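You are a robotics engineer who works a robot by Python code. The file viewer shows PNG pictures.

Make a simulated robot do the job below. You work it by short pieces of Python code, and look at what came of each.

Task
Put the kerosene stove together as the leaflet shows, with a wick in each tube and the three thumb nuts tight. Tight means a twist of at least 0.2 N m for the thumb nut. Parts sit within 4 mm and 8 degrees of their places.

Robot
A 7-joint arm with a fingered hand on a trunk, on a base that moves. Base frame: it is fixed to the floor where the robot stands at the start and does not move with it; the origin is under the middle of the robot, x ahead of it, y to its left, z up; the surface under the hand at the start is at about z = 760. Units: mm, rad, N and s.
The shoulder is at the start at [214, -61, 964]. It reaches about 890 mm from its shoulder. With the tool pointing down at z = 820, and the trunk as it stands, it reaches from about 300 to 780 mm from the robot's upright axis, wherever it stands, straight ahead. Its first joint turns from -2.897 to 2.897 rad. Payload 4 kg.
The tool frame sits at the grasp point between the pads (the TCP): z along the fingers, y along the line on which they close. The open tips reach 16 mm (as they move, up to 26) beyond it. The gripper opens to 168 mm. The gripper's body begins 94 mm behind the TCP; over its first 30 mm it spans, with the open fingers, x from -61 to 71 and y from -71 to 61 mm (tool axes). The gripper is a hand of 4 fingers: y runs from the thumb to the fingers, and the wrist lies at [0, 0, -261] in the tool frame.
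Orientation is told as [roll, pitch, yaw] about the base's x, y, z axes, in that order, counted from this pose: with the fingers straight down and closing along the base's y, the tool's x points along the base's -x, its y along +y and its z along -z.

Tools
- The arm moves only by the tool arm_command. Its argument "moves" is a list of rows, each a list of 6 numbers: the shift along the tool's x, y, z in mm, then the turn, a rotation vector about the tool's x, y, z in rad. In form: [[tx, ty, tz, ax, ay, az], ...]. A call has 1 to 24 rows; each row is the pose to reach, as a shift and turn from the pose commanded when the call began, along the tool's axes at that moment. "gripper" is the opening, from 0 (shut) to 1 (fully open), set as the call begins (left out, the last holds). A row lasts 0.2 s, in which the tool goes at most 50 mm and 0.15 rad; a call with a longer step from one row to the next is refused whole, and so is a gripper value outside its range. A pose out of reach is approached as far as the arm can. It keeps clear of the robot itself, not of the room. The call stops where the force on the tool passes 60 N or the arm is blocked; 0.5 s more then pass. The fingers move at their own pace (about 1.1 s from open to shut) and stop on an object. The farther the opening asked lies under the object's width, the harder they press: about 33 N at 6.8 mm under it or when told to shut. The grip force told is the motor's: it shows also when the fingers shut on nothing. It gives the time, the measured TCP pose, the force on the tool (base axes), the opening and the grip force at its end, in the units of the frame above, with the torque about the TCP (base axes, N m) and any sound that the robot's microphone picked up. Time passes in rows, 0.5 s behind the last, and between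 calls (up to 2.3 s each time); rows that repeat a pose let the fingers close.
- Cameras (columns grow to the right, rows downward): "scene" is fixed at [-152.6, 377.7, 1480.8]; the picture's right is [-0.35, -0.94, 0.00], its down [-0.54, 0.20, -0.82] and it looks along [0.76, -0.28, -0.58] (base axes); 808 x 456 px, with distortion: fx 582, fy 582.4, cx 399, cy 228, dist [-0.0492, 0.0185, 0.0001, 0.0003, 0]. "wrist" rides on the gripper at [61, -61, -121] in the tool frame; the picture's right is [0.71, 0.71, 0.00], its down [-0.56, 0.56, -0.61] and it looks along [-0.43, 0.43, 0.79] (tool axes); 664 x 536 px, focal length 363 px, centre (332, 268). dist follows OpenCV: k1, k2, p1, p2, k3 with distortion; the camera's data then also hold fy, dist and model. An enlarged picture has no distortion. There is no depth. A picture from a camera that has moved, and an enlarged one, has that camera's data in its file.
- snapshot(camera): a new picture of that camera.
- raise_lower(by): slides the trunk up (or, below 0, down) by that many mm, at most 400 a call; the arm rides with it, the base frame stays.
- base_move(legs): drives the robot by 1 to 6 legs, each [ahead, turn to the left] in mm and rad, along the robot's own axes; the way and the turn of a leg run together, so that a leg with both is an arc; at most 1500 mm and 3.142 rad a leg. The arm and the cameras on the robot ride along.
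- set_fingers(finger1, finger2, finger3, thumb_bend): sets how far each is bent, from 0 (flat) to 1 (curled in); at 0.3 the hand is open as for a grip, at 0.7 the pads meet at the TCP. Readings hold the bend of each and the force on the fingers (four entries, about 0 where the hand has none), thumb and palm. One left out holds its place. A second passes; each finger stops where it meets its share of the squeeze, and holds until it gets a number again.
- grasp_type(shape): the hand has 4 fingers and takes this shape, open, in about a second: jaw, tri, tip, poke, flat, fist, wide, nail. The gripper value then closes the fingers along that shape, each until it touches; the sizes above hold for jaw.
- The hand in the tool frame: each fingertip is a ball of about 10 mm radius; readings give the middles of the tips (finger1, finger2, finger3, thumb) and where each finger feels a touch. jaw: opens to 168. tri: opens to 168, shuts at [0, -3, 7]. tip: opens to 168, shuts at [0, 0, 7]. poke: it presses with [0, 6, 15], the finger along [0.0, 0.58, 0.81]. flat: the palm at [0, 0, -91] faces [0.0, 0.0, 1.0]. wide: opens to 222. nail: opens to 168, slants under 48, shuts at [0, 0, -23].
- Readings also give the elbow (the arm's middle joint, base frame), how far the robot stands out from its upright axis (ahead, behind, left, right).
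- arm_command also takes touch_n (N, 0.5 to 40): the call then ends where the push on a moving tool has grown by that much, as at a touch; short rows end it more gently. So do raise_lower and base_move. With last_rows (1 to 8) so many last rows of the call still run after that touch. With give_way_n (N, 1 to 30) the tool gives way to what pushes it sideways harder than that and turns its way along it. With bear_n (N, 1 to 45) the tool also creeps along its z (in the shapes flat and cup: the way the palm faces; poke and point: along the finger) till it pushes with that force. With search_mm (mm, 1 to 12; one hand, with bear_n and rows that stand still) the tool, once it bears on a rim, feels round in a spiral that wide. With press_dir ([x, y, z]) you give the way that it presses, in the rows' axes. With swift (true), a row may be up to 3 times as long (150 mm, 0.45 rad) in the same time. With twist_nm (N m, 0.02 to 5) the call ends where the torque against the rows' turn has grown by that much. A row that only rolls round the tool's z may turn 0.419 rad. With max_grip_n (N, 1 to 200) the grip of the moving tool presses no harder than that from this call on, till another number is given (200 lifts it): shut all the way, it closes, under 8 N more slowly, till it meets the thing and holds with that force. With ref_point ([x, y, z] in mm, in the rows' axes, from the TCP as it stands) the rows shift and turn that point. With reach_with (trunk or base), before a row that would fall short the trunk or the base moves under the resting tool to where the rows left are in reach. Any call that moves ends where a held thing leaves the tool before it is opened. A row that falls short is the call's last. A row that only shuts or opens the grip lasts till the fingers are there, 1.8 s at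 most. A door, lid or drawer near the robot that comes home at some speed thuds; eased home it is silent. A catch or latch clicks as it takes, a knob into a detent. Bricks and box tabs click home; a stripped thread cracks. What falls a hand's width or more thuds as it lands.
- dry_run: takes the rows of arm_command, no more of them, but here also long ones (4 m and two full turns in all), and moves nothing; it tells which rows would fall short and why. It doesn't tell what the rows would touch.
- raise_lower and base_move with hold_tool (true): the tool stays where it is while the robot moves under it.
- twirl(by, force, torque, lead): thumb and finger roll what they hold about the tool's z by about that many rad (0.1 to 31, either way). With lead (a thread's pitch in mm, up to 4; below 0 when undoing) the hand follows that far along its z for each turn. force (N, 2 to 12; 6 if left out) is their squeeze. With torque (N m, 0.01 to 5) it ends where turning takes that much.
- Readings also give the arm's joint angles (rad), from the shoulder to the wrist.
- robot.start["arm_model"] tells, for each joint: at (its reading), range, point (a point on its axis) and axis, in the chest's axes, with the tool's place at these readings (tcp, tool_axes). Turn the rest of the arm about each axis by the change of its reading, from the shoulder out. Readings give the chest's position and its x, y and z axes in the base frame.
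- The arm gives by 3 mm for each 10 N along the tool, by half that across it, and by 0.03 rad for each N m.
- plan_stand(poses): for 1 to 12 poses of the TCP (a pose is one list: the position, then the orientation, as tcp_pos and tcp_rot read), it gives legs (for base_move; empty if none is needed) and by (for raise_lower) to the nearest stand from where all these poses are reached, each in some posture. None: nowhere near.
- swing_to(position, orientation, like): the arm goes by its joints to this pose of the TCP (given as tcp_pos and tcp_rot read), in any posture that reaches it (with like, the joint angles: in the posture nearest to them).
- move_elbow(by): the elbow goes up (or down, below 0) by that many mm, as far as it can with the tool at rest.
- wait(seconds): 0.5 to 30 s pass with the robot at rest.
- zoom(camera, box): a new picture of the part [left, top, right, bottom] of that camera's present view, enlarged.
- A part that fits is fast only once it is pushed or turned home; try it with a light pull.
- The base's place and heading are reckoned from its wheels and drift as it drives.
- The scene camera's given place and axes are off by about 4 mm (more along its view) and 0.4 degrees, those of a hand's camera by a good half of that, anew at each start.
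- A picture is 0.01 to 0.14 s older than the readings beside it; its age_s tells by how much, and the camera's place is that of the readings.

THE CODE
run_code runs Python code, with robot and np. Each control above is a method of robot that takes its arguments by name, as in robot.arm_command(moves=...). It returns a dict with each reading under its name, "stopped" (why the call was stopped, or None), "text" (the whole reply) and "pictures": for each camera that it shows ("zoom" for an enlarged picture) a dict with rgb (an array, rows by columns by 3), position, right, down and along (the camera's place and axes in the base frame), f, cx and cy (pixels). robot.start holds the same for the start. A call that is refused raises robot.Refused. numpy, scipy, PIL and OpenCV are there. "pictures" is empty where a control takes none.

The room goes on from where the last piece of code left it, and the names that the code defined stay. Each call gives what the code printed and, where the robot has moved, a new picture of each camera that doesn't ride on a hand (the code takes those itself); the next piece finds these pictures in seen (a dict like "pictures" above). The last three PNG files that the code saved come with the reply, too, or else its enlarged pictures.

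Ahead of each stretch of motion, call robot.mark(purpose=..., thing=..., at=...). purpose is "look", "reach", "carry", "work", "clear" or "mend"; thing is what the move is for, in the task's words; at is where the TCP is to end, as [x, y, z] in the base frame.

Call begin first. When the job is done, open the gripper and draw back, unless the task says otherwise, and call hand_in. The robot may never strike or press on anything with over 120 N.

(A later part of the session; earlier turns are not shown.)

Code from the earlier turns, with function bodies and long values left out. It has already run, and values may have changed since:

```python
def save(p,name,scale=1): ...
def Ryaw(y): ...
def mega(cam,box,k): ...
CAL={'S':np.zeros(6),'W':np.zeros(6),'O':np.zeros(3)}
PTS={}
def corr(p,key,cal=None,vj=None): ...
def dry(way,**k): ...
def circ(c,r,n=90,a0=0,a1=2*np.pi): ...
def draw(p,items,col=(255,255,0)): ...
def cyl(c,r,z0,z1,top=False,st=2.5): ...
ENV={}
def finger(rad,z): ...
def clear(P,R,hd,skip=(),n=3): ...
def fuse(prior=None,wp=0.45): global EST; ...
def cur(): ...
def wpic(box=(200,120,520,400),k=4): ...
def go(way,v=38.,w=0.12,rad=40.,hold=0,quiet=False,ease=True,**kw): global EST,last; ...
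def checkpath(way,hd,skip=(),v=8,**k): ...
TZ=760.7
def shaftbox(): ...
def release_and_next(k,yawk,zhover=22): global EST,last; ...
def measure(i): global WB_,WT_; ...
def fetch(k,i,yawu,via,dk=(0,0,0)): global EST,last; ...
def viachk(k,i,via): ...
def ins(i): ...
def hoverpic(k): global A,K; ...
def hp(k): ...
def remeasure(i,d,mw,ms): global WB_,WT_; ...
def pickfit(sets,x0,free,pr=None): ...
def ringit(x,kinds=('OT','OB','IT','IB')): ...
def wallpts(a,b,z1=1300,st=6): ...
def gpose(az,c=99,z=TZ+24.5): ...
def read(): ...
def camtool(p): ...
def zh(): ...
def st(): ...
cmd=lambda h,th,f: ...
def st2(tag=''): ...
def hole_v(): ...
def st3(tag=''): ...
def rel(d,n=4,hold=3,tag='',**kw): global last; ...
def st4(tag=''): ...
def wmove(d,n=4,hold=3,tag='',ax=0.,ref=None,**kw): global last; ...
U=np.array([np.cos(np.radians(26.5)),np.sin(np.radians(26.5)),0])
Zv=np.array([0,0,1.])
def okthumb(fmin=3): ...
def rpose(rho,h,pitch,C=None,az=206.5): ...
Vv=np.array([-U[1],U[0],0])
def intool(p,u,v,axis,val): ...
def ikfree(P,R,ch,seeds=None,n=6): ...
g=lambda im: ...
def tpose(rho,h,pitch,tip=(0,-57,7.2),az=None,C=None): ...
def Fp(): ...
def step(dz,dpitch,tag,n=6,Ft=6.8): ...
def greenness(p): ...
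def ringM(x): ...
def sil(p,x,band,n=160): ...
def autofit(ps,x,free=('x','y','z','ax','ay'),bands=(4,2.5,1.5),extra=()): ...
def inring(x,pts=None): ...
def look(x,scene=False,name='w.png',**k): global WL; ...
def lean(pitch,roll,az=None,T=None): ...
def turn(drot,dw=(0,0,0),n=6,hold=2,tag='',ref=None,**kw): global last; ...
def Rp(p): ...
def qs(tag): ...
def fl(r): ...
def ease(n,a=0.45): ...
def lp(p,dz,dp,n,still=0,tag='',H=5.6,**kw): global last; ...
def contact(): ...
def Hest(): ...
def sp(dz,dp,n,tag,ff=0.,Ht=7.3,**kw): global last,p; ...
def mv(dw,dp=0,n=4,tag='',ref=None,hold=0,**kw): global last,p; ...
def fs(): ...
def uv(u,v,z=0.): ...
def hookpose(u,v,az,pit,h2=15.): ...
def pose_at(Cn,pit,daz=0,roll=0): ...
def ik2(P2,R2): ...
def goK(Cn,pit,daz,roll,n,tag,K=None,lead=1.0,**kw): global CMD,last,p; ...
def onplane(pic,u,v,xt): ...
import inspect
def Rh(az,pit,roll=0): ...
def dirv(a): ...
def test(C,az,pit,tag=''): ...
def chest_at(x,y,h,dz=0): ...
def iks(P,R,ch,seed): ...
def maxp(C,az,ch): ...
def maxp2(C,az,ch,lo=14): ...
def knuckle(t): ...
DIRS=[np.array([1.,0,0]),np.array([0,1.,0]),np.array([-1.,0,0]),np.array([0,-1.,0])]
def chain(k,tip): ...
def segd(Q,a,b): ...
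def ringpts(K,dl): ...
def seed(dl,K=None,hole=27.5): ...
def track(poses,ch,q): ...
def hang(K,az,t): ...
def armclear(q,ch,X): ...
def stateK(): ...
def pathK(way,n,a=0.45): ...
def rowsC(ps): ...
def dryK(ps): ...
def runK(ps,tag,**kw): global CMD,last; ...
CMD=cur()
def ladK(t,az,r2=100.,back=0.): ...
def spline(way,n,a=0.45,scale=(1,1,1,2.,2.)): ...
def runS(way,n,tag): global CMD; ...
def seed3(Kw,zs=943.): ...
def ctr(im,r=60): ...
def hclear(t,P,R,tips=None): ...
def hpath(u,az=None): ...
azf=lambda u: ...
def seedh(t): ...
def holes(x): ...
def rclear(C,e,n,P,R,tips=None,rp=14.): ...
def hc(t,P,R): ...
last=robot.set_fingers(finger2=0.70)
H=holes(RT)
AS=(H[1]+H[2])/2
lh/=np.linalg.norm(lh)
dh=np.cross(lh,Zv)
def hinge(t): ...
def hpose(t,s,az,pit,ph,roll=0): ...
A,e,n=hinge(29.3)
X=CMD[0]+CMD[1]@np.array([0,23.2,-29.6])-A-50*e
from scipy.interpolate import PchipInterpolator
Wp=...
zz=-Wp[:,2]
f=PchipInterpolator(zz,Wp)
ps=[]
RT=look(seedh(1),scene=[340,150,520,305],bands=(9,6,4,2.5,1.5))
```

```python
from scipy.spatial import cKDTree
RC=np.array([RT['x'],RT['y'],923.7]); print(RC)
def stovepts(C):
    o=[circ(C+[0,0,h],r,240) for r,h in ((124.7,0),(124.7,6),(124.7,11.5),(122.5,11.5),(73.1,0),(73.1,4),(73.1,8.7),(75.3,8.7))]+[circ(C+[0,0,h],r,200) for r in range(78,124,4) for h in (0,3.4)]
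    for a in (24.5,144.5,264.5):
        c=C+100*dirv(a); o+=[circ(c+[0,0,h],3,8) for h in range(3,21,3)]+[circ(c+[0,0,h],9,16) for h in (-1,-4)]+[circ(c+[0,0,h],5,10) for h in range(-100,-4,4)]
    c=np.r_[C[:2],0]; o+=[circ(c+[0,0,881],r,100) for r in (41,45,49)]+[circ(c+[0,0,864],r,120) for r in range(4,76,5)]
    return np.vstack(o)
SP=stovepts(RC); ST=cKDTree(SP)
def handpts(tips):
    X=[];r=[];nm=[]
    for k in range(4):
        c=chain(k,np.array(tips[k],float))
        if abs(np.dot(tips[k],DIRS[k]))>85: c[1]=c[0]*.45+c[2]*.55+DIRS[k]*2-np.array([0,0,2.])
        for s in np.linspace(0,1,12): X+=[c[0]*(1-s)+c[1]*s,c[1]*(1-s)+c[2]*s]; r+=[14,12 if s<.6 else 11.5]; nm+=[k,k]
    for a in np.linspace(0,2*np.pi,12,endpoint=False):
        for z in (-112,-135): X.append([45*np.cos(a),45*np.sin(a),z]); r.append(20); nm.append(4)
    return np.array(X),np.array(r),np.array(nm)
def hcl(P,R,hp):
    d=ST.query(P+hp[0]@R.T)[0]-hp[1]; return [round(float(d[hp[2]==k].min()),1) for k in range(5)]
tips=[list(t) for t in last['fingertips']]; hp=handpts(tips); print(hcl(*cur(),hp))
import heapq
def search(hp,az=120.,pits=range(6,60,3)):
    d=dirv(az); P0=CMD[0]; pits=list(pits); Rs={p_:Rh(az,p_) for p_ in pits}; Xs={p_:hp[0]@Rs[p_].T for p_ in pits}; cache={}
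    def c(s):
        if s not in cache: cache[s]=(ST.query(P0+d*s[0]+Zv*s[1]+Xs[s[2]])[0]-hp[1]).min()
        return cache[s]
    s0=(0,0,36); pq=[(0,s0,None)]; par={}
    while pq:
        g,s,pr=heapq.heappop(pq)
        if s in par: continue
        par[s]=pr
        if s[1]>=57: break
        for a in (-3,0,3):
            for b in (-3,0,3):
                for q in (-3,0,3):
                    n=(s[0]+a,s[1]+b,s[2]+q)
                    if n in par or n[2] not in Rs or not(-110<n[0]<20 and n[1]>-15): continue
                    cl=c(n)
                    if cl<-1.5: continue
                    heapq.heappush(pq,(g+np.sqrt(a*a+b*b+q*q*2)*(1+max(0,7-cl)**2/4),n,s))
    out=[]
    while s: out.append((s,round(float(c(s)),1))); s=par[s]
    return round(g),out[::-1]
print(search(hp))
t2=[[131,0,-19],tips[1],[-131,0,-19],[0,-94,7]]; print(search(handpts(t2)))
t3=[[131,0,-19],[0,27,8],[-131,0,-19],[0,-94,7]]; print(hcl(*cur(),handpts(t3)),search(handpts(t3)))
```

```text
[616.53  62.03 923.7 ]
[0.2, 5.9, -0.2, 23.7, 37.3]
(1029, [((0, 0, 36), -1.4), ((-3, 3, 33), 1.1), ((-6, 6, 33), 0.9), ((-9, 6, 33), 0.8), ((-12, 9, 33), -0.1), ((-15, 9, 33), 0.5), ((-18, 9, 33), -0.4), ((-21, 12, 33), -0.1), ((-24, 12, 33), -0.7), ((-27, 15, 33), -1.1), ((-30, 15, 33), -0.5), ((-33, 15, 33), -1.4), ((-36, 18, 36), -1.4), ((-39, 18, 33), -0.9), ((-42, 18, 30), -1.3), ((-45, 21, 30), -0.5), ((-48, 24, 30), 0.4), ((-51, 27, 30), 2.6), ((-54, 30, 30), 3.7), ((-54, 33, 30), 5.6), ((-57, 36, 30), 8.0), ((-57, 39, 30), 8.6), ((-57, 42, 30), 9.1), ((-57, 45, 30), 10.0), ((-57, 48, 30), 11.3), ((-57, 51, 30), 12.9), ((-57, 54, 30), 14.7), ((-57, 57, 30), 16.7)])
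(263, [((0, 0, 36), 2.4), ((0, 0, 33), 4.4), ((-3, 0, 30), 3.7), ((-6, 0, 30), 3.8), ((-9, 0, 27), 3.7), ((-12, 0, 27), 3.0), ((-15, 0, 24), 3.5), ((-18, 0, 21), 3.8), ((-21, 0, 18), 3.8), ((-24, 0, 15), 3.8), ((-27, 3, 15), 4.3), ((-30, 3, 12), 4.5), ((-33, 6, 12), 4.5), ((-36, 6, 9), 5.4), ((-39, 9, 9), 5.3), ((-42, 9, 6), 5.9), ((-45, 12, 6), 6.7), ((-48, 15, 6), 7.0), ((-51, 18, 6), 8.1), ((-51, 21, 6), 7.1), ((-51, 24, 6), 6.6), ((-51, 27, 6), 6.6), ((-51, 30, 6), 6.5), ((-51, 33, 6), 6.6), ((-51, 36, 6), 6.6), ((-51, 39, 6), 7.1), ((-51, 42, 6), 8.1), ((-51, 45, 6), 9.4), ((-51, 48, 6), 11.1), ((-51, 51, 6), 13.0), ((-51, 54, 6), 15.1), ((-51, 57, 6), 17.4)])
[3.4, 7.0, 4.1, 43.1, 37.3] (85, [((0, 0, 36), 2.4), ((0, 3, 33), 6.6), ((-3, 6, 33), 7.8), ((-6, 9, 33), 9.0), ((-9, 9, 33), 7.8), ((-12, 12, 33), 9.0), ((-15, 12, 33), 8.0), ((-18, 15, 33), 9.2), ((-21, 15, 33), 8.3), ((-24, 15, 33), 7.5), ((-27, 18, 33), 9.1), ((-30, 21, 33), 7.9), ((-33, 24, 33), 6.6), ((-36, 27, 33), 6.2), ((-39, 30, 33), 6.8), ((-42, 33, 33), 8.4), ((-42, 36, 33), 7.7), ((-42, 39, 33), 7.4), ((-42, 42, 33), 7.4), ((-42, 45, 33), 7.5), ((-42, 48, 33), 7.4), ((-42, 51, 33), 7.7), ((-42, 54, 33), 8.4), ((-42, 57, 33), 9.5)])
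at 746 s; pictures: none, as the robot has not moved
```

```python
save(mega('scene',[135,105,345,300],6),'z.png',1.3)
save(mega('scene',[295,232,350,290],6),'t.png',1.5)
import types
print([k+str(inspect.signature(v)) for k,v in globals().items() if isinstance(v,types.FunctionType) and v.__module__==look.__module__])
print(ENV.keys())
```

```text
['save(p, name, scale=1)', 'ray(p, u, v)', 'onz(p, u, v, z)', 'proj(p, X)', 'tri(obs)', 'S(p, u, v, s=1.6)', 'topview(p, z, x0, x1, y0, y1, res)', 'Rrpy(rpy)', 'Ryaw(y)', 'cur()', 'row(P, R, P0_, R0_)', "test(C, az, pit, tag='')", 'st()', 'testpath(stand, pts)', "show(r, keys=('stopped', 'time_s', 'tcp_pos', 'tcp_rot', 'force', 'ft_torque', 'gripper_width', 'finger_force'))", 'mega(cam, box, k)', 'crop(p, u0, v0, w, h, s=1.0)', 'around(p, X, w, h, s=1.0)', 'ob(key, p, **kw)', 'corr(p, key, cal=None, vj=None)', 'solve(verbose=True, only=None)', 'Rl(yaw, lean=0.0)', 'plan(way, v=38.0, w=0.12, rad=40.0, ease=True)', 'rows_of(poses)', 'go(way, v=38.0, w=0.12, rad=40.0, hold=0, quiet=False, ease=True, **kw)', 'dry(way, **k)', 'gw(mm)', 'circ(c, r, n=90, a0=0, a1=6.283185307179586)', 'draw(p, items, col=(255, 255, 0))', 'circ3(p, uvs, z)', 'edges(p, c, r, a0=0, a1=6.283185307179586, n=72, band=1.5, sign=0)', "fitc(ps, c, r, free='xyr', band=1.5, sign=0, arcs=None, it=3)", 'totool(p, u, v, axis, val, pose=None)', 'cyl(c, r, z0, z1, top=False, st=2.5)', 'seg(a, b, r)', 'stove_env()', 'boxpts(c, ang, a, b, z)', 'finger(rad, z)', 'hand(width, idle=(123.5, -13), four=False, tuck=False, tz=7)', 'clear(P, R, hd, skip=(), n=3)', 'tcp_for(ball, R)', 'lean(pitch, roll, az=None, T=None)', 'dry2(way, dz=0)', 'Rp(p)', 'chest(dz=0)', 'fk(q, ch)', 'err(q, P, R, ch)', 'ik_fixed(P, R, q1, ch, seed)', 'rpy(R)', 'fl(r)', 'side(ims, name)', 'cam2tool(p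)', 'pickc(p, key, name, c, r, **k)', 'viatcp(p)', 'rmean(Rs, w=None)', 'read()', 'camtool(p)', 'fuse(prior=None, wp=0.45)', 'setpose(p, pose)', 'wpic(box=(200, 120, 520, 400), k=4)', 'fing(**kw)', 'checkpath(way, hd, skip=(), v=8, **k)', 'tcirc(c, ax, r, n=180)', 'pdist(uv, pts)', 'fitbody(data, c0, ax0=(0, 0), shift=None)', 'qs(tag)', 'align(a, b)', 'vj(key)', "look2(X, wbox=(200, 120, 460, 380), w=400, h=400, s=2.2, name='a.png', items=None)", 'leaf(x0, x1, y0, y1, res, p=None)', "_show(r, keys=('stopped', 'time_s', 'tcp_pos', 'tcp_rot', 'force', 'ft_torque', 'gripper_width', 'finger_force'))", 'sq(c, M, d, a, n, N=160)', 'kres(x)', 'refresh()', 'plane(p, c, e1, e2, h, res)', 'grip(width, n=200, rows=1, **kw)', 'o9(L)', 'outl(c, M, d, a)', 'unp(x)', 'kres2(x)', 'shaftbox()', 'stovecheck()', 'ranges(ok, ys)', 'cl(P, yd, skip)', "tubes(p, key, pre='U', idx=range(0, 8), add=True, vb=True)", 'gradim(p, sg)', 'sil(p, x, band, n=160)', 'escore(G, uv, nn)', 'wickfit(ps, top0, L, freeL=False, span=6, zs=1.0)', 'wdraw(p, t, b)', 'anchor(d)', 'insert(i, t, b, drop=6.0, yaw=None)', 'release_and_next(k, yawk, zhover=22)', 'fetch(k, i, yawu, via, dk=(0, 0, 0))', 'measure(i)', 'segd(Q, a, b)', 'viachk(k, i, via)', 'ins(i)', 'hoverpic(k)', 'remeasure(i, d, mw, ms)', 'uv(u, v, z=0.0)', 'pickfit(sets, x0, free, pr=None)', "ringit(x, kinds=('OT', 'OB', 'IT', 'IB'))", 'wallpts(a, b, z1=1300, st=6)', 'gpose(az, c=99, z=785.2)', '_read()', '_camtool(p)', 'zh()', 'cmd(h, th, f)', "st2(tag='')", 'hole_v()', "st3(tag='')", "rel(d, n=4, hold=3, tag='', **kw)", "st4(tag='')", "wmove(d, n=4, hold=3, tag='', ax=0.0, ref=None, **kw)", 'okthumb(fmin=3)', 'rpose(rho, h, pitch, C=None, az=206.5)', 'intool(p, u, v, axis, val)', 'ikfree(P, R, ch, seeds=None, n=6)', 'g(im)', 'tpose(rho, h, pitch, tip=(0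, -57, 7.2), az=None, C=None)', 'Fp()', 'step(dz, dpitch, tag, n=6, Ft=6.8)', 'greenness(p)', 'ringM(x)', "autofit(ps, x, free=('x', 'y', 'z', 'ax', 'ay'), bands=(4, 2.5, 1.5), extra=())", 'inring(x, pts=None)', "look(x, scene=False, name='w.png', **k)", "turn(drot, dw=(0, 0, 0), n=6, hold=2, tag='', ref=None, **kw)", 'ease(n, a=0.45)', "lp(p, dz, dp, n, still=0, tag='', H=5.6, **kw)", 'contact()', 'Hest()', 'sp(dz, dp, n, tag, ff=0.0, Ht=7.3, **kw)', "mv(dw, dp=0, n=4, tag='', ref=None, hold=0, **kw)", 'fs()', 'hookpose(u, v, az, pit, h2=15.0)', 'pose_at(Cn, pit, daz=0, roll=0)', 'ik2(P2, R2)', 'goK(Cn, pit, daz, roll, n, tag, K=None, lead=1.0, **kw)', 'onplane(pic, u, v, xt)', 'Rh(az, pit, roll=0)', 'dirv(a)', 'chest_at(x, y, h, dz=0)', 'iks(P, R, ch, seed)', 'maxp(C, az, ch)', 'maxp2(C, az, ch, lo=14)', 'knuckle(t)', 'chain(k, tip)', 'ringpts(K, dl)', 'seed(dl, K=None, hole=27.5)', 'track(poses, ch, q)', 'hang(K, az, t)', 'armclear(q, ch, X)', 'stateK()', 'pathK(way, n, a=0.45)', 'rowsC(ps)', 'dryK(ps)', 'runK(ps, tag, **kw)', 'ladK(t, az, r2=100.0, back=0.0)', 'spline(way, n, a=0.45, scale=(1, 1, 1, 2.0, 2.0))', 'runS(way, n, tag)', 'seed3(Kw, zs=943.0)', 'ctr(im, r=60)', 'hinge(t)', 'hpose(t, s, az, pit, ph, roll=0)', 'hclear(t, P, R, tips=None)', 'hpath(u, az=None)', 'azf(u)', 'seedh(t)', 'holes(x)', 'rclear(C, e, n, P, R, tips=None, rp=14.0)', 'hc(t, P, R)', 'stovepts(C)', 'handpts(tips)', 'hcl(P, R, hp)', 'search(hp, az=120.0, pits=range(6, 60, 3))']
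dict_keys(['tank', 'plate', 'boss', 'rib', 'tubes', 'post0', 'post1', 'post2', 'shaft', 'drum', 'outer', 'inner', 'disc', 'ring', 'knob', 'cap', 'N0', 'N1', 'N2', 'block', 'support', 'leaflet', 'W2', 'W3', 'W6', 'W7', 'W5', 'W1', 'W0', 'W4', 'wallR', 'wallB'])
at 746 s; pictures: z.png, t.png
```

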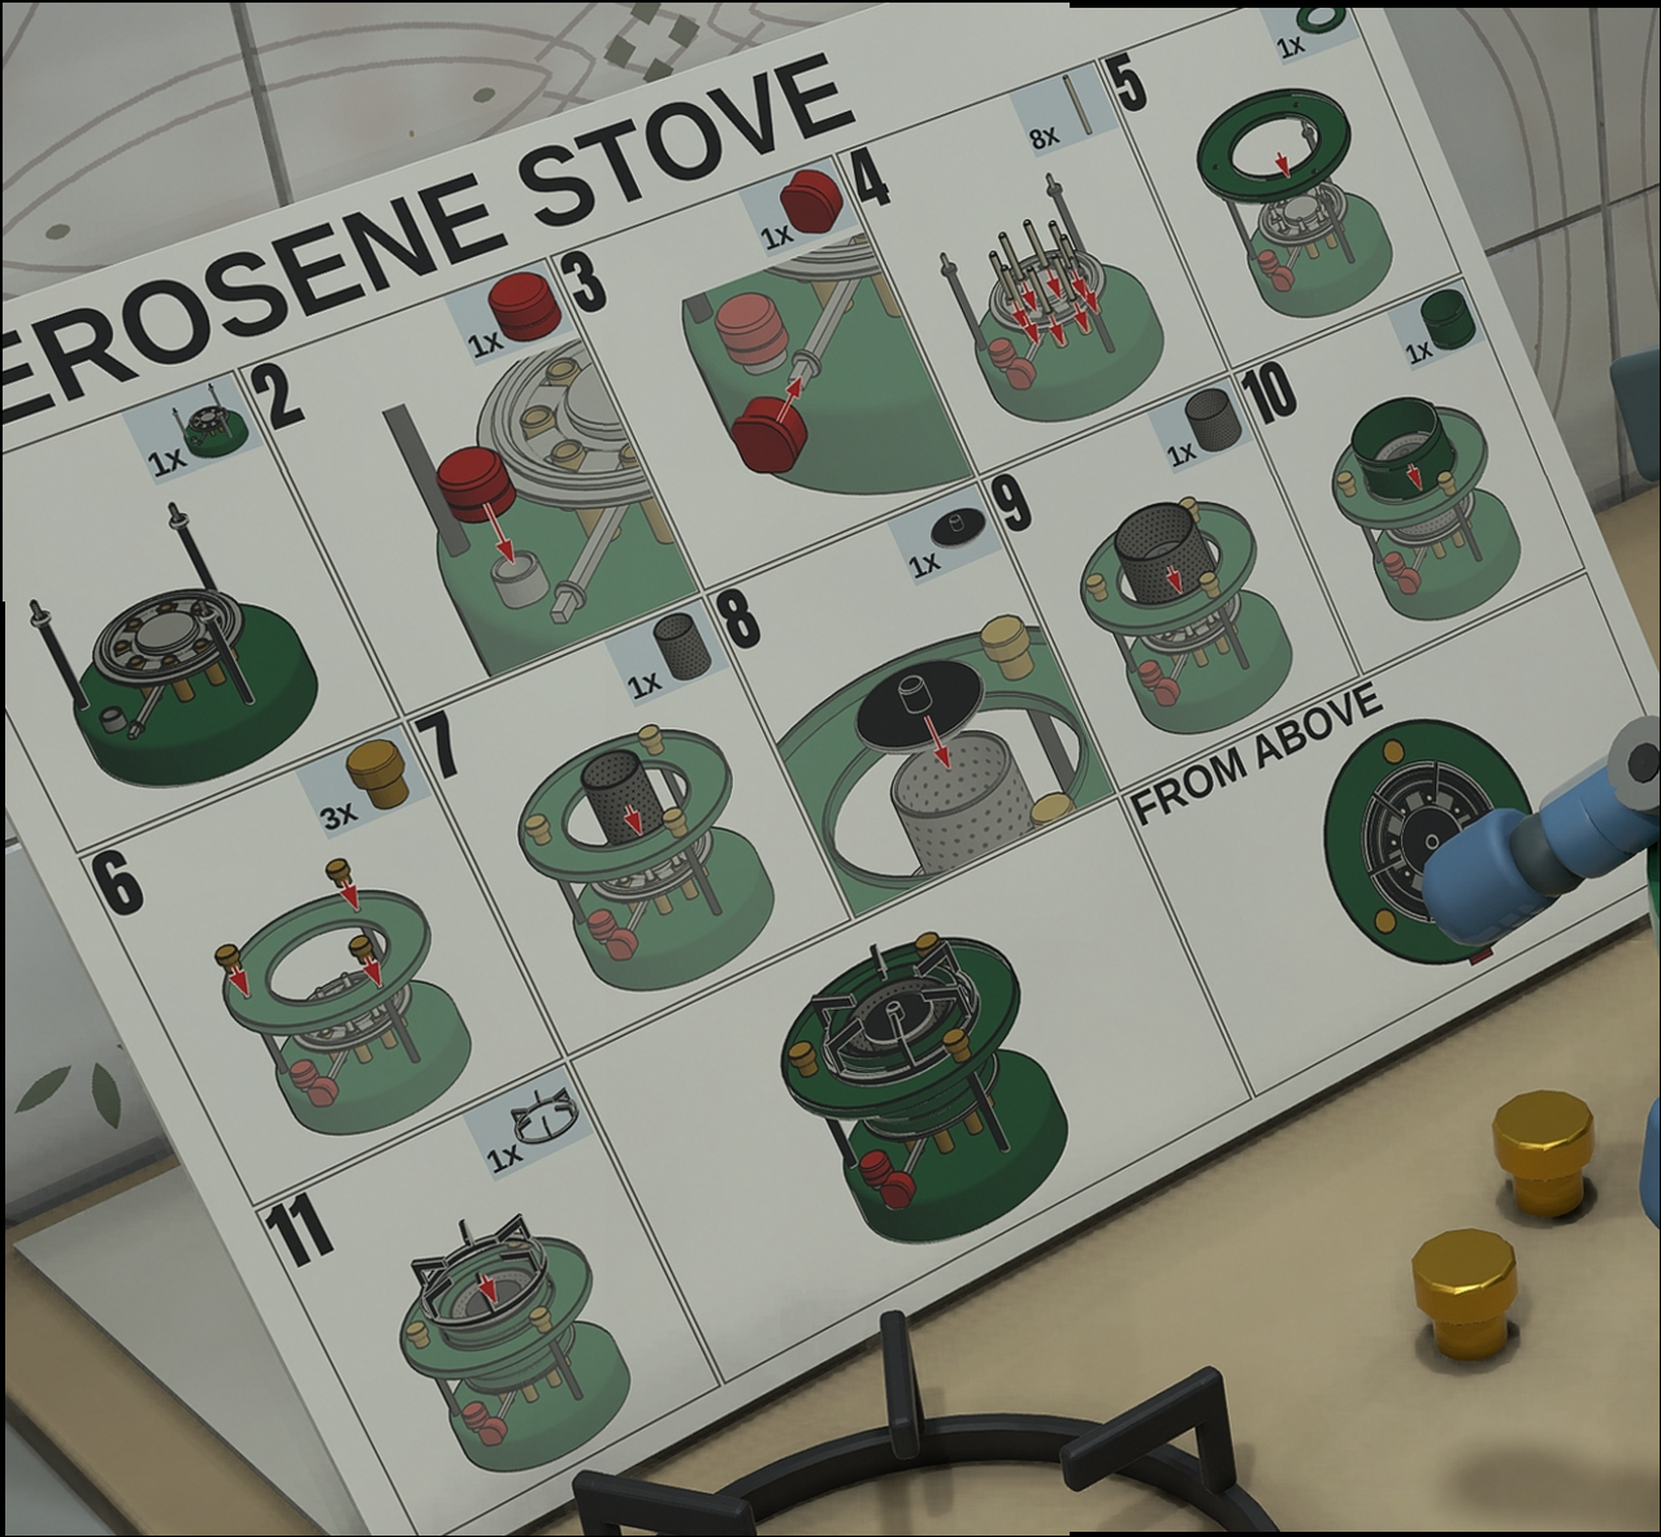

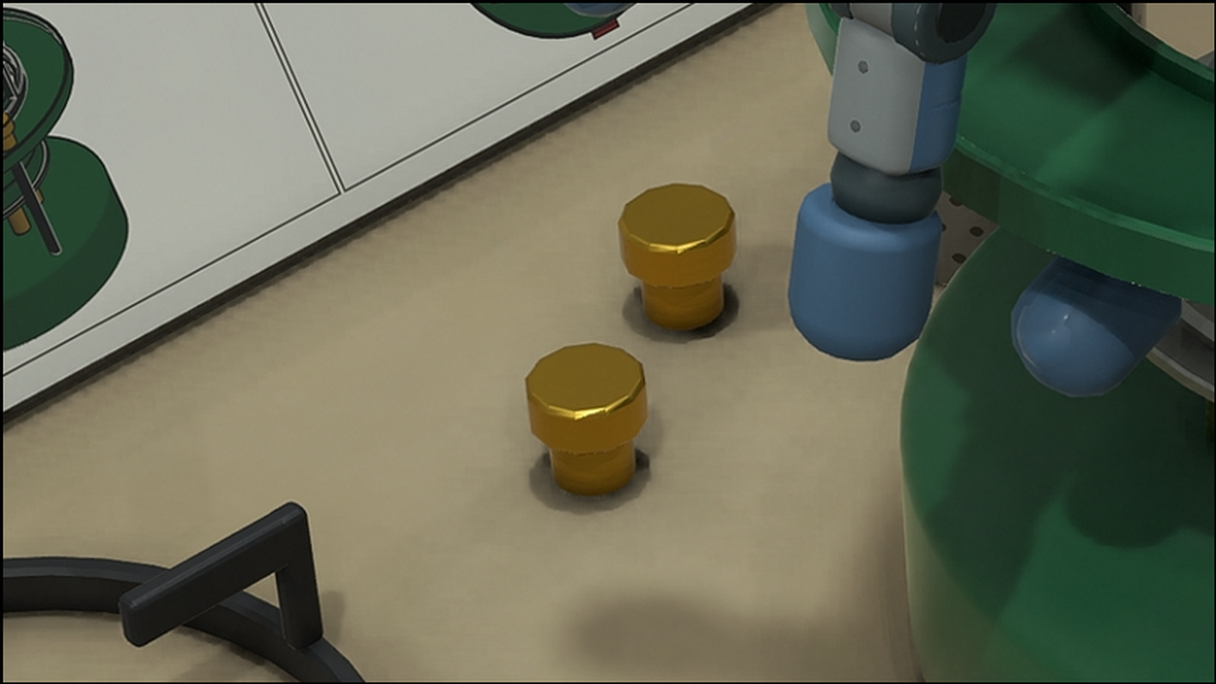

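```python
for k,v in ENV.items(): print(k,v.min(0).round(),v.max(0).round())
print(CAL,TZ)
```

```text
tank [501. -51. 761.] [727. 175. 818.]
plate [540. -12. 855.] [688. 136. 858.]
boss [585.  32. 858.] [644.  91. 867.]
rib [550.  -2. 858.] [678. 126. 863.]
tubes [562.  10. 850.] [667. 114. 862.]
post0 [696.  95. 815.] [714. 113. 943.]
post1 [524. 111. 815.] [542. 129. 943.]
post2 [597. -46. 815.] [615. -28. 943.]
shaft [498.   4. 832.] [616.  66. 841.]
drum [ 778. -266.  761.] [ 914. -129.  853.]
outer [ 610. -329.  761.] [ 724. -215.  847.]
inner [738.  77. 761.] [805. 144. 846.]
disc [ 676. -148.  766.] [749. -75. 785.]
ring [ 915. -168.  761.] [1165.   82.  773.]
knob [486.  -7. 823.] [520.  27. 852.]
cap [507.  50. 825.] [537.  80. 844.]
N0 [751. 175. 761.] [776. 200. 786.]
N1 [701. 208. 761.] [726. 233. 786.]
N2 [ 562. -140.  761.] [ 587. -115.  786.]
block [352. 147. 810.] [498. 335. 810.]
support [552. 273. 766.] [722. 443. 800.]
leaflet [714.  68. 766.] [ 996.  514. 1060.]
W2 [608. 103. 863.] [617. 111. 883.]
W3 [576.  88. 863.] [585.  97. 883.]
W6 [612.  13. 863.] [621.  21. 883.]
W7 [643.  27. 863.] [652.  36. 883.]
W5 [579.  25. 863.] [588.  33. 883.]
W1 [640.  91. 863.] [649.  99. 883.]
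W0 [655.  60. 863.] [664.  68. 883.]
W4 [565.  56. 863.] [573.  64. 883.]
wallR [ 560. -443.  761.] [1192. -131. 1295.]
wallB [ 876. -135.  761.] [1223.  550. 1295.]
{'S': array([ 5.3 ,  5.17, -5.38,  8.57, -7.33, -6.54]), 'W': array([-0.45, -3.25, -0.61, -2.05, -0.85, -2.08]), 'O': array([-2.13, -4.12,  9.28])} 760.7
at 746 s; pictures: none, as the robot has not moved
```

```python
ENV['ring']=np.vstack([circ(RC+[0,0,h],r,300) for r,h in ((124.7,0),(124.7,4),(124.7,8),(124.7,11.5),(122.5,11.5),(73.1,0),(73.1,4),(73.1,8.7),(75.3,8.7))]+[circ(RC+[0,0,h],r,240) for r in range(78,124,4) for h in (0,3.4)])
ENV['drum']=cyl([802.5,-231,0],68.3,761,853)
def hand2(width,shape='jaw'):
    out=[]; pin=(width/2+10,7)
    for nm,d,f in [('f1',(1,0),pin if shape!='tip' else (123.5,-13)),('f3',(-1,0),pin if shape!='tip' else (123.5,-13)),('f2',(0,1),pin),('th',(0,-1),pin)]:
        out+=[(nm,[d[0]*q[0],d[1]*q[0],q[1]],r+.5) for q,r in finger(*f)]
    out+=[('palm',[40*np.cos(a),40*np.sin(a),z],17) for a in np.arange(16)*np.pi/8 for z in (-108,-120,-132)]+[('cam',[66,-66,-130],22),('cam',[45,-45,-145],14)]
    out+=[('wrist',[0,0,z],40) for z in (-160,-190,-220,-261)]
    return out
for k in ('N1','N0','N2'):
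    for shp in ('jaw','tip'):
        hd=hand2(42,shp); o=[]
        for y in range(-180,180,10):
            c=clear(np.r_[PTS[k][:2],789],Ryaw(np.radians(y)),hd,skip=(k,'table'),n=1)[0]
            if c[0]>2: o.append((y,c[0],c[1]))
        print(k,shp,o)
mw=corr(wpic((225,340,305,410),6),'Wx'); save(mw,'w.png',1.5)
```

```text
N1 jaw [(-180, 4.4, 'ring'), (-170, 3.9, 'ring'), (-160, 4.1, 'ring'), (-150, 4.0, 'ring'), (-140, 3.9, 'ring'), (-110, 2.6, 'N0'), (-100, 3.7, 'ring'), (-90, 4.4, 'ring'), (-80, 3.9, 'ring'), (-70, 4.1, 'ring'), (-60, 4.0, 'ring'), (-50, 3.9, 'ring'), (70, 2.6, 'N0'), (80, 3.7, 'ring'), (90, 4.4, 'ring'), (100, 3.9, 'ring'), (110, 4.1, 'ring'), (120, 4.0, 'ring'), (130, 3.9, 'ring'), (160, 2.6, 'N0'), (170, 3.7, 'ring')]
N1 tip [(-180, 2.6, 'leaflet'), (160, 4.7, 'ring'), (170, 3.7, 'ring')]
N0 jaw []
N0 tip []
N2 jaw [(-100, 2.8, 'ring'), (-90, 14.3, 'ring'), (-80, 13.5, 'ring'), (-70, 14.3, 'ring'), (-60, 13.6, 'ring'), (-50, 14.0, 'ring'), (-40, 13.7, 'ring'), (-30, 13.7, 'ring'), (-20, 13.9, 'tank'), (-10, 13.3, 'tank'), (0, 14.3, 'ring'), (10, 13.5, 'ring'), (20, 14.3, 'ring'), (30, 13.6, 'ring'), (40, 14.0, 'ring'), (50, 13.7, 'ring'), (60, 13.7, 'ring'), (70, 13.9, 'tank'), (80, 13.3, 'tank'), (90, 14.3, 'ring'), (100, 13.5, 'ring'), (110, 14.3, 'ring'), (120, 13.6, 'ring'), (130, 14.0, 'ring'), (140, 13.7, 'ring'), (150, 13.7, 'ring'), (160, 10.4, 'ring')]
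N2 tip [(-30, 13.7, 'ring'), (-20, 13.9, 'tank'), (-10, 13.3, 'tank'), (0, 11.6, 'disc'), (10, 8.6, 'disc'), (20, 14.3, 'ring'), (30, 13.6, 'ring'), (150, 13.7, 'ring'), (160, 10.4, 'ring')]
at 746 s; pictures: w.png
```

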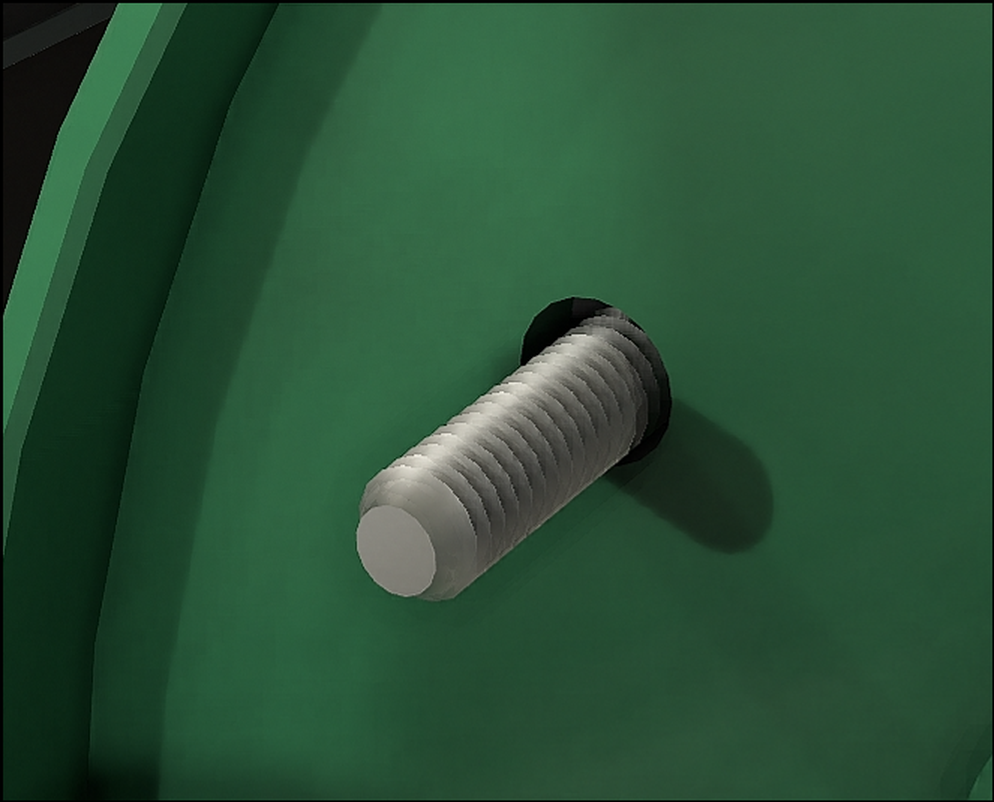

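```python
for shp in ('jaw','tip'):
    hd=hand2(40,shp)
    print(shp,[(y,)+clear(np.r_[PTS['N0'][:2],789],Ryaw(np.radians(y)),hd,skip=('N0','N1','table'),n=1)[0] for y in range(-180,180,10)])
L=ENV['leaflet']; lo=L[L[:,2]<770]; print(lo[[0,-1]],(lo@U).min(),(lo@U).max(),(lo@Vv).min(),(lo@Vv).max()); hi=L[(L[:,2]>895)&(L[:,2]<905)]; print((hi@U).min())
print(PTS['N0']@U,PTS['N0']@Vv)
```

```text
jaw [(-180, -9.6, 'inner', 'f2'), (-170, -9.8, 'inner', 'f2'), (-160, -10.7, 'inner', 'f2'), (-150, -12.7, 'inner', 'f2'), (-140, -3.9, 'inner', 'f2'), (-130, 6.4, 'inner', 'f2'), (-120, -0.6, 'inner', 'f3'), (-110, -10.7, 'inner', 'f3'), (-100, -10.8, 'inner', 'f3'), (-90, -9.6, 'inner', 'f3'), (-80, -9.8, 'inner', 'f3'), (-70, -10.7, 'inner', 'f3'), (-60, -12.7, 'inner', 'f3'), (-50, -3.9, 'inner', 'f3'), (-40, -15.6, 'ring', 'cam'), (-30, -16.8, 'ring', 'cam'), (-20, -17.3, 'ring', 'cam'), (-10, -16.8, 'ring', 'cam'), (0, -16.9, 'ring', 'cam'), (10, -20.2, 'post0', 'cam'), (20, -17.3, 'ring', 'cam'), (30, -16.7, 'ring', 'cam'), (40, -4.4, 'ring', 'cam'), (50, 6.4, 'inner', 'th'), (60, -0.6, 'inner', 'f1'), (70, -10.7, 'inner', 'f1'), (80, -10.8, 'inner', 'f1'), (90, -9.6, 'inner', 'f1'), (100, -9.8, 'inner', 'f1'), (110, -10.7, 'inner', 'f1'), (120, -12.7, 'inner', 'f1'), (130, -3.9, 'inner', 'f1'), (140, 6.4, 'inner', 'f1'), (150, -0.6, 'inner', 'f2'), (160, -10.7, 'inner', 'f2'), (170, -10.8, 'inner', 'f2')]
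tip [(-180, -10.0, 'leaflet', 'f1'), (-170, -10.0, 'tank', 'f3'), (-160, -10.7, 'inner', 'f2'), (-150, -12.7, 'inner', 'f2'), (-140, -9.7, 'tank', 'f3'), (-130, -9.8, 'tank', 'f3'), (-120, -9.2, 'tank', 'f3'), (-110, -9.7, 'inner', 'f3'), (-100, -10.1, 'inner', 'f3'), (-90, -10.3, 'inner', 'f3'), (-80, -9.9, 'inner', 'f3'), (-70, -10.0, 'inner', 'f3'), (-60, -12.5, 'inner', 'f3'), (-50, -7.1, 'support', 'f1'), (-40, -15.6, 'ring', 'cam'), (-30, -16.8, 'ring', 'cam'), (-20, -17.3, 'ring', 'cam'), (-10, -16.8, 'ring', 'cam'), (0, -16.9, 'ring', 'cam'), (10, -20.2, 'post0', 'cam'), (20, -17.3, 'ring', 'cam'), (30, -16.7, 'ring', 'cam'), (40, -9.7, 'tank', 'f1'), (50, -9.8, 'tank', 'f1'), (60, -9.2, 'tank', 'f1'), (70, -9.7, 'inner', 'f1'), (80, -10.1, 'inner', 'f1'), (90, -10.3, 'inner', 'f1'), (100, -9.9, 'inner', 'f1'), (110, -10.0, 'inner', 'f1'), (120, -12.5, 'inner', 'f1'), (130, -7.1, 'support', 'f3'), (140, -0.2, 'support', 'f3'), (150, -0.6, 'inner', 'f2'), (160, -10.7, 'inner', 'f2'), (170, -10.8, 'inner', 'f2')]
[[714.44 476.73 765.5 ]
 [915.47  67.68 765.5 ]] 849.4843045346872 852.0873309108538 -347.912553194214 107.86054980703986
888.4636939432564
766.1383925880352 -172.31486977775293
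at 746 s; pictures: none, as the robot has not moved
```

```python
robot.mark(purpose='clear',thing='top ring',at=[595,120,1000])
last=robot.set_fingers(finger1=0.0,finger2=0.61,finger3=0.0,thumb_bend=0.3); qs('open'); fs(); fuse(None)
hp=handpts([list(t) for t in last['fingertips']]); print(hcl(*cur(),hp))
d=dirv(120); Pw=CMD[0].copy()
Wo=np.array([[0,0,35.66],[-6,8,33],[-22,17,32],[-40,32,30],[-47,55,25],[-46,78,18],[-42,96,12]])
sW=np.r_[0,np.cumsum(np.linalg.norm(np.diff(Wo,axis=0)*[1,1,2],axis=1))]; f=PchipInterpolator(sW/sW[-1],Wo)
wt=np.r_[.3,.5,np.full(6,.7),1,1.3,1.7,2,2,1.6,.7]; ps=[]
for u in np.cumsum(wt)/wt.sum():
    x=f(u); ps.append((Pw+d*x[0]+Zv*x[1],Rh(120,x[2])))
for P,R in ps: print(P.round(),hcl(P,R,hp))
print(robot.dry_run(moves=rowsC(ps))['text'][:50])
```

```text
open 746.8 None Fp -0.0 Fz -0.1 ff [0.1, 0.1, 0.0, 0.0, 0.0, 0.0] bend [0.04, 0.61, 0.0, 0.3] 
    f2 [-0.1, 27.5, 6.6] th [0.0, -92.8, 7.0] touch None tcp [559.0, 160.3, 906.6] [-0.623, -0.001, -2.615]
    sides [125.1, -0.5, -13.4] [-127.2, -0.1, -15.3] motor 0.0
[0.3, 6.4, 2.0, 42.6, 37.3]
[560. 160. 908.] [0.7, 7.4, 2.2, 42.7, 39.2]
[561. 158. 911.] [2.9, 10.6, 4.5, 44.7, 43.7]
[562. 155. 915.] [4.6, 10.9, 6.3, 45.9, 48.8]
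[565. 151. 918.] [4.9, 10.0, 6.7, 45.3, 52.9]
[568. 146. 920.] [4.8, 9.2, 6.7, 44.1, 56.6]
[570. 142. 923.] [5.6, 8.1, 7.6, 43.4, 60.4]
[573. 137. 927.] [6.4, 6.7, 8.6, 43.1, 64.4]
[575. 133. 930.] [7.4, 6.0, 9.7, 42.5, 68.0]
[578. 128. 936.] [9.6, 7.6, 12.1, 42.7, 72.6]
[581. 124. 944.] [14.8, 11.1, 17.4, 45.7, 81.6]
[582. 121. 957.] [25.8, 16.7, 28.2, 52.2, 97.8]
[582. 121. 972.] [40.0, 25.3, 42.4, 60.7, 117.8]
[582. 121. 986.] [54.3, 37.2, 56.6, 68.4, 137.3]
[581. 123. 997.] [65.6, 47.2, 67.9, 74.6, 150.1]
[ 580.  125. 1002.] [70.5, 51.6, 72.8, 77.3, 154.3]
every row is in reach
fingertips at the last pose,
at 747 s; pictures: scene
```

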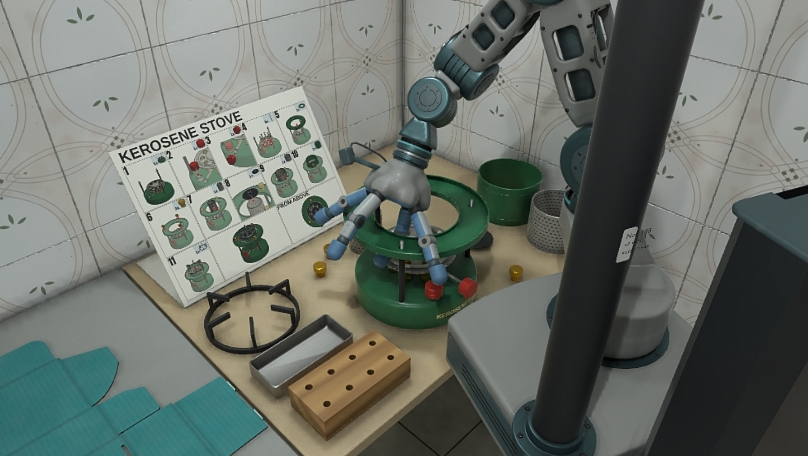

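```python
runK(ps,'out'); print(last['joint angles'])
RT=look(RT,scene=[340,150,520,305],bands=(3,2,1.5)); print(holes(RT))
hd=hand2(42)
for y in (-150,-140,-60,-55,-70):
    R=Ryaw(np.radians(y)); o=dirv(58)
    print(y,[clear(np.r_[PTS['N1'][:2],z]+o*min(14,(z-789)*0.25),R,hd,skip=('N1','table'),n=1)[0] for z in (789,800,820,840,860,880,900,920,940)])
```

```text
out 750.8 None Fp -0.9 Fz -0.5 ff [0.1, 0.0, 0.1, 0.0, 0.0, 0.1] bend [0.04, 0.61, 0.0, 0.3] 
    f2 [-0.1, 27.5, 6.6] th [0.0, -92.8, 7.0] touch None tcp [580.7, 123.5, 1002.7] [-0.21, 0.0, -2.618]
    sides [125.1, -0.5, -13.4] [-125.9, -0.5, -15.4] motor 0.0
[0.414, -1.157, -0.058, 2.162, -0.356, 0.955, 2.115]
[154, 127] {'x': (616.384, 0.061), 'y': (61.082, 0.06), 'z': (924.033, 0.065), 'ax': (-0.012, 0.001), 'ay': (-0.003, 0.001)} rms 0.7
tips (rho,h) [(143.6, 93.9), (46.5, 67.9), (143.1, 95.1), (163.9, 93.9)] delta 12.7 roll 0.2 tilt 0.7 lowest 161.8
[[535.06 119.27 923.08]
 [606.65 -38.44 925.19]
 [707.44 102.41 923.82]]
-150 [(4.0, 'ring', 'palm'), (6.6, 'ring', 'palm'), (11.6, 'ring', 'palm'), (18.9, 'ring', 'palm'), (15.9, 'ring', 'f3'), (11.0, 'ring', 'f3'), (12.9, 'ring', 'f3'), (22.9, 'ring', 'f3'), (31.2, 'ring', 'f3')]
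-140 [(3.9, 'ring', 'palm'), (6.4, 'ring', 'palm'), (11.4, 'ring', 'palm'), (14.5, 'ring', 'f3'), (10.8, 'ring', 'f3'), (5.4, 'ring', 'f3'), (7.7, 'ring', 'f3'), (18.8, 'ring', 'f3'), (28.0, 'ring', 'f3')]
-60 [(4.0, 'ring', 'palm'), (6.6, 'ring', 'palm'), (11.6, 'ring', 'palm'), (18.9, 'ring', 'palm'), (15.9, 'ring', 'th'), (11.0, 'ring', 'th'), (12.9, 'ring', 'th'), (22.9, 'ring', 'th'), (31.2, 'ring', 'th')]
-55 [(3.7, 'ring', 'palm'), (6.3, 'ring', 'palm'), (11.3, 'ring', 'palm'), (16.5, 'ring', 'th'), (13.1, 'ring', 'th'), (8.0, 'ring', 'th'), (10.0, 'ring', 'th'), (20.6, 'ring', 'th'), (29.4, 'ring', 'th')]
-70 [(4.1, 'ring', 'palm'), (6.6, 'ring', 'palm'), (11.6, 'ring', 'palm'), (19.0, 'ring', 'palm'), (22.8, 'ring', 'th'), (18.6, 'ring', 'th'), (20.0, 'ring', 'th'), (28.6, 'ring', 'th'), (35.6, 'ring', 'th')]
at 751 s; pictures: scene, w.png, z.png
```

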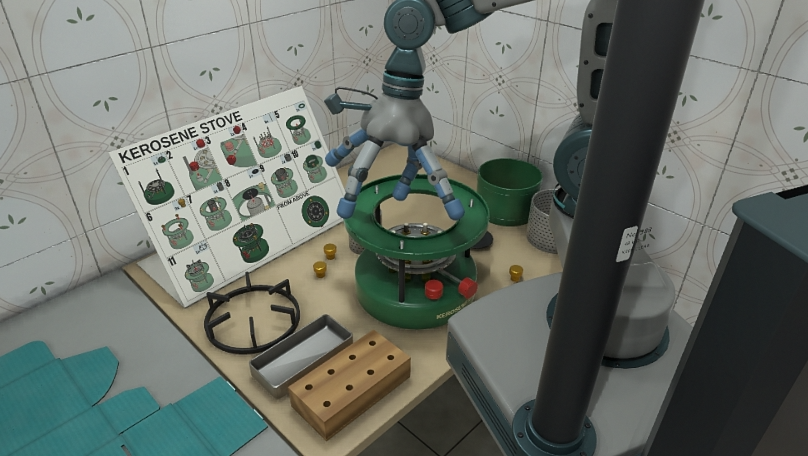

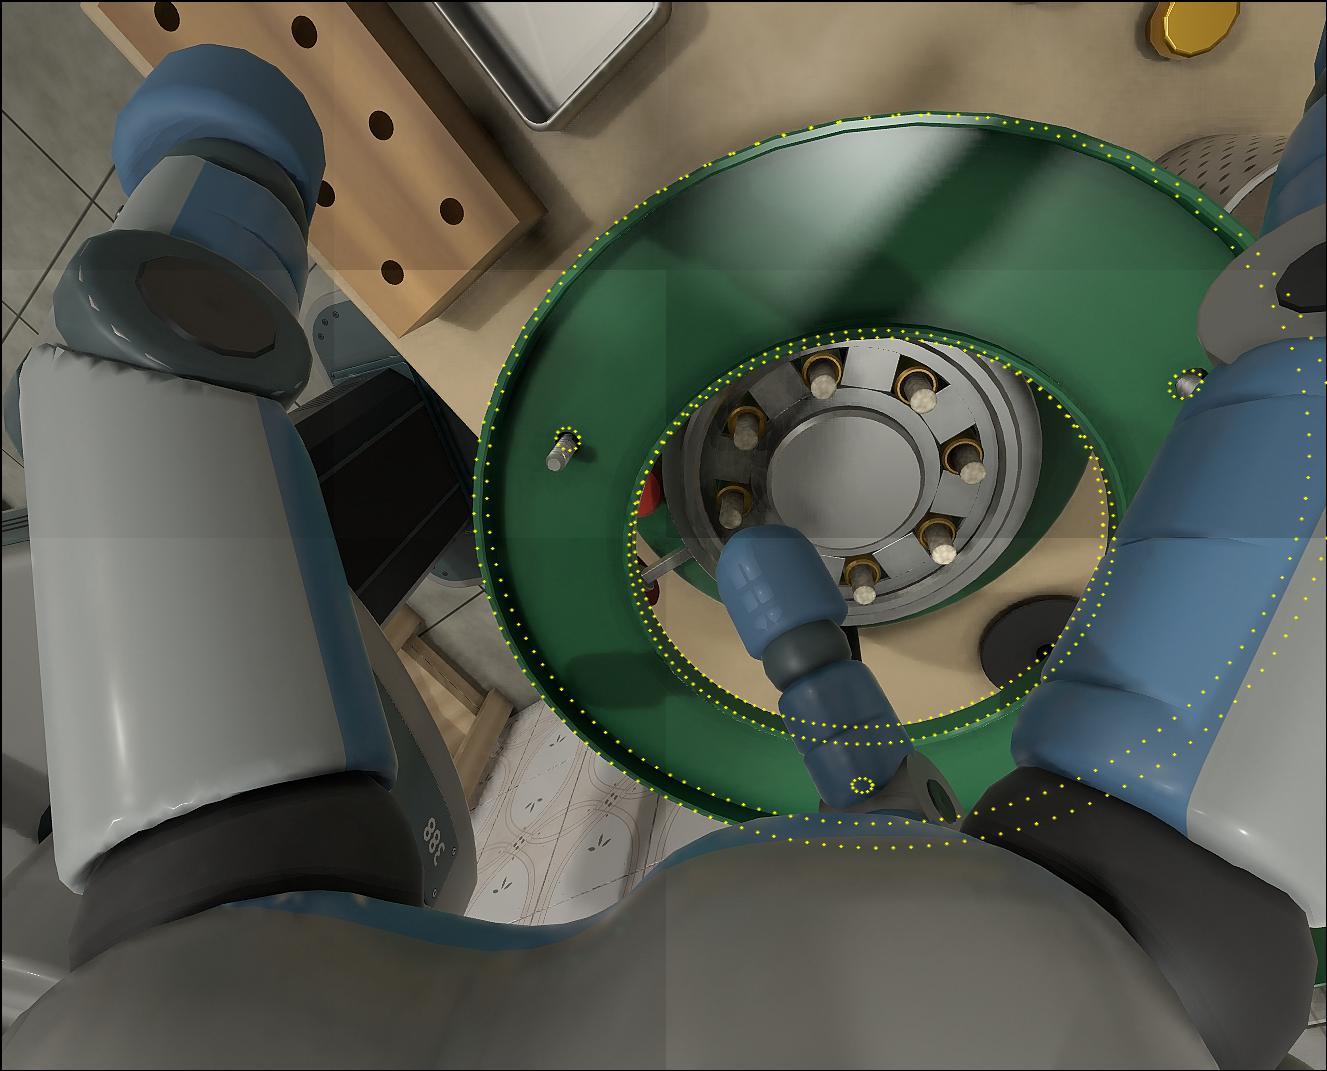

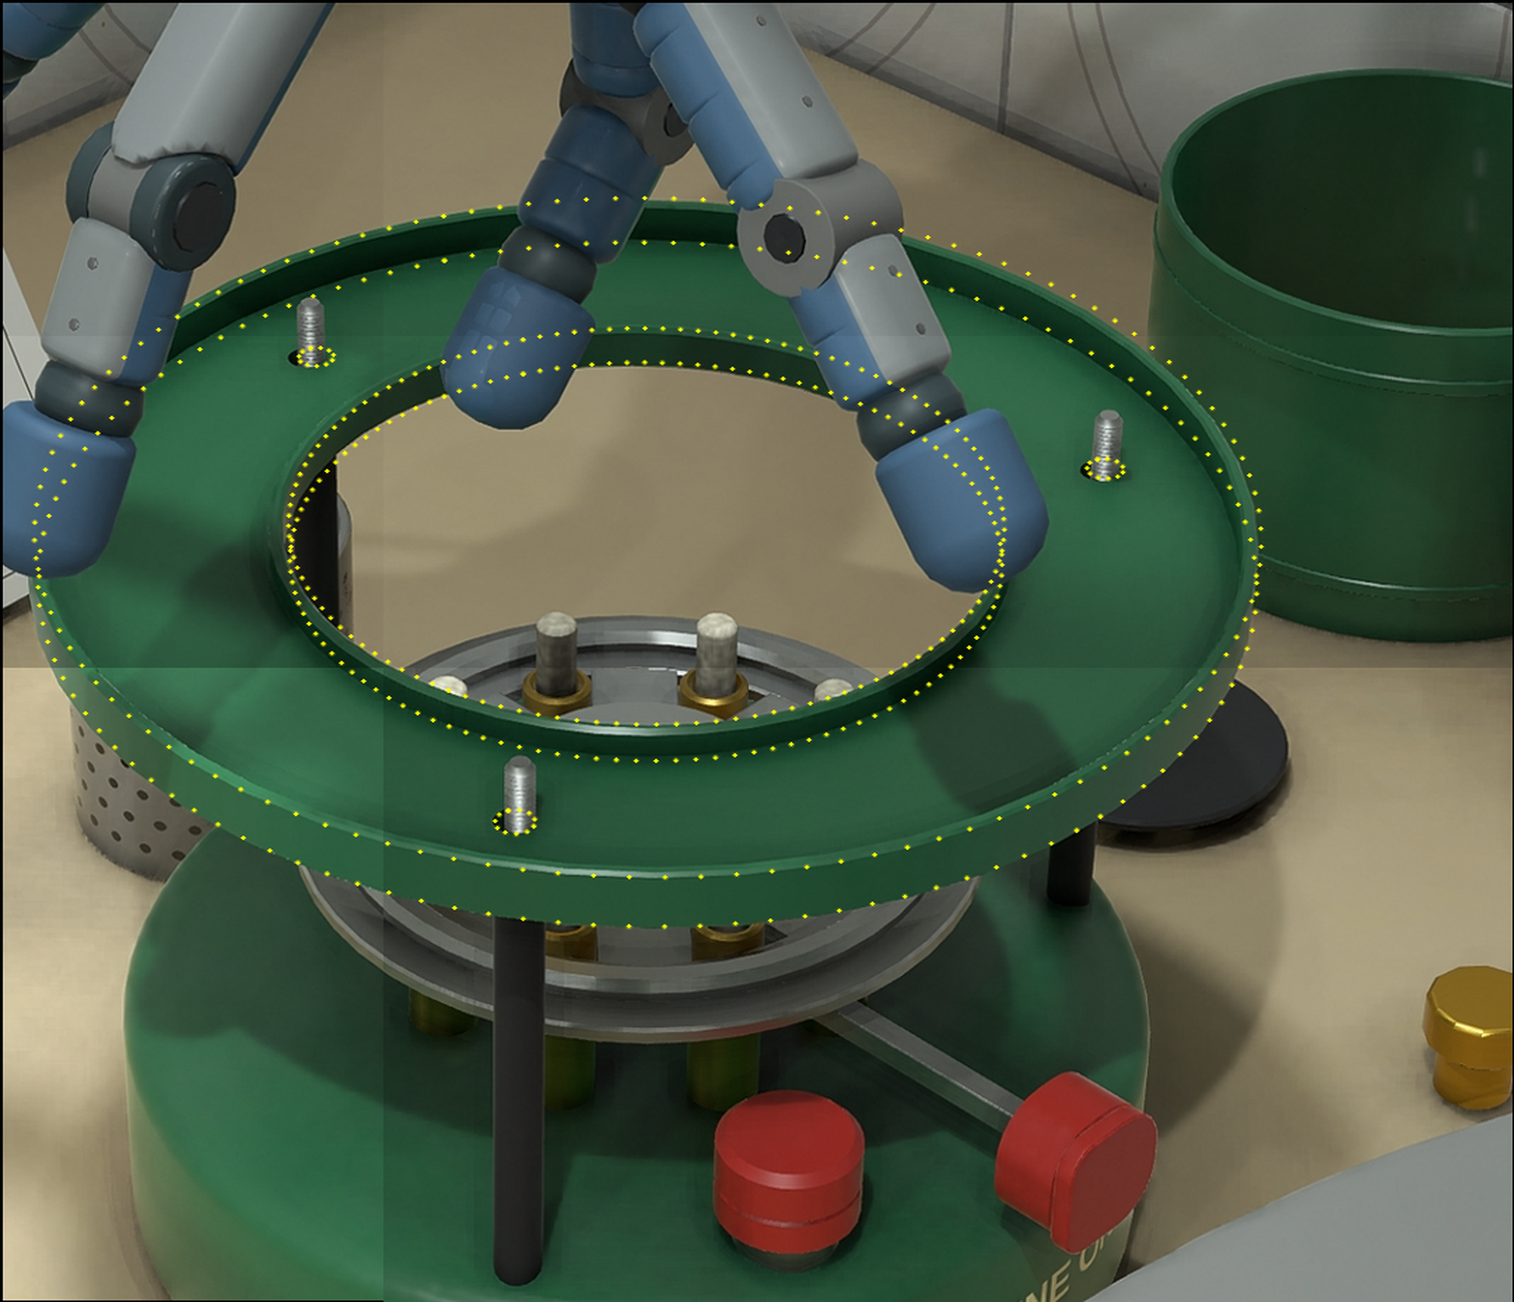

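```python
def gww(mm): return float(np.clip(mm/222.,0,1))
SH=np.array([1.6,-0.6,0]); N=PTS['N1']+SH; R=Ryaw(np.radians(-70)); o=dirv(58)
robot.mark(purpose='reach',thing='thumb nut',at=fl(np.r_[N[:2],789]))
last=robot.grasp_type(shape='wide'); print(last['fingertips'])
fuse(CMD[0])
way=[(np.r_[N[:2],990]+o*14,Ryaw(np.radians(-78))),(np.r_[N[:2],880]+o*12,R),(np.r_[N[:2],812]+o*2,R)]
dry(way); checkpath(way,hand2(44),skip=('table',))
go(way,rad=45,gripper=gww(44)); print(last['fingertips'],last['joint angles'])
mw=corr(wpic((220,150,440,400),4),'Wx'); save(draw(mw,[circ(np.r_[N[:2],786],12.5,36)]),'w.png')
```

```text
[[121.2, -0.2, -10.6], [0.1, 119.6, -9.7], [-121.6, -0.9, -11.2], [0.1, -121.2, -10.6]]
every row is in reach
clearance {'ring': (6.3, 'palm', [716.0, 221.0, 812.0]), 'N1': (14.0, 'th', [716.0, 221.0, 812.0])}
est [715.38 222.03 809.27] [-0.003, 0.0, -1.219] stopped=None | time_s=755.7 | force=[-1.5, -0.1, 1.3] | ft_torque=[-0.04, -0.02, 0.04] | gripper_width=44.9 | finger_force=0.1
[[30.6, -0.3, 6.9], [0.5, 31.3, 6.1], [-30.5, 0.0, 5.7], [-0.3, -32.1, 6.9]] [0.218, -1.052, 0.813, 1.595, -0.002, 0.737, 0.506]
at 756 s; pictures: scene, w.png
```

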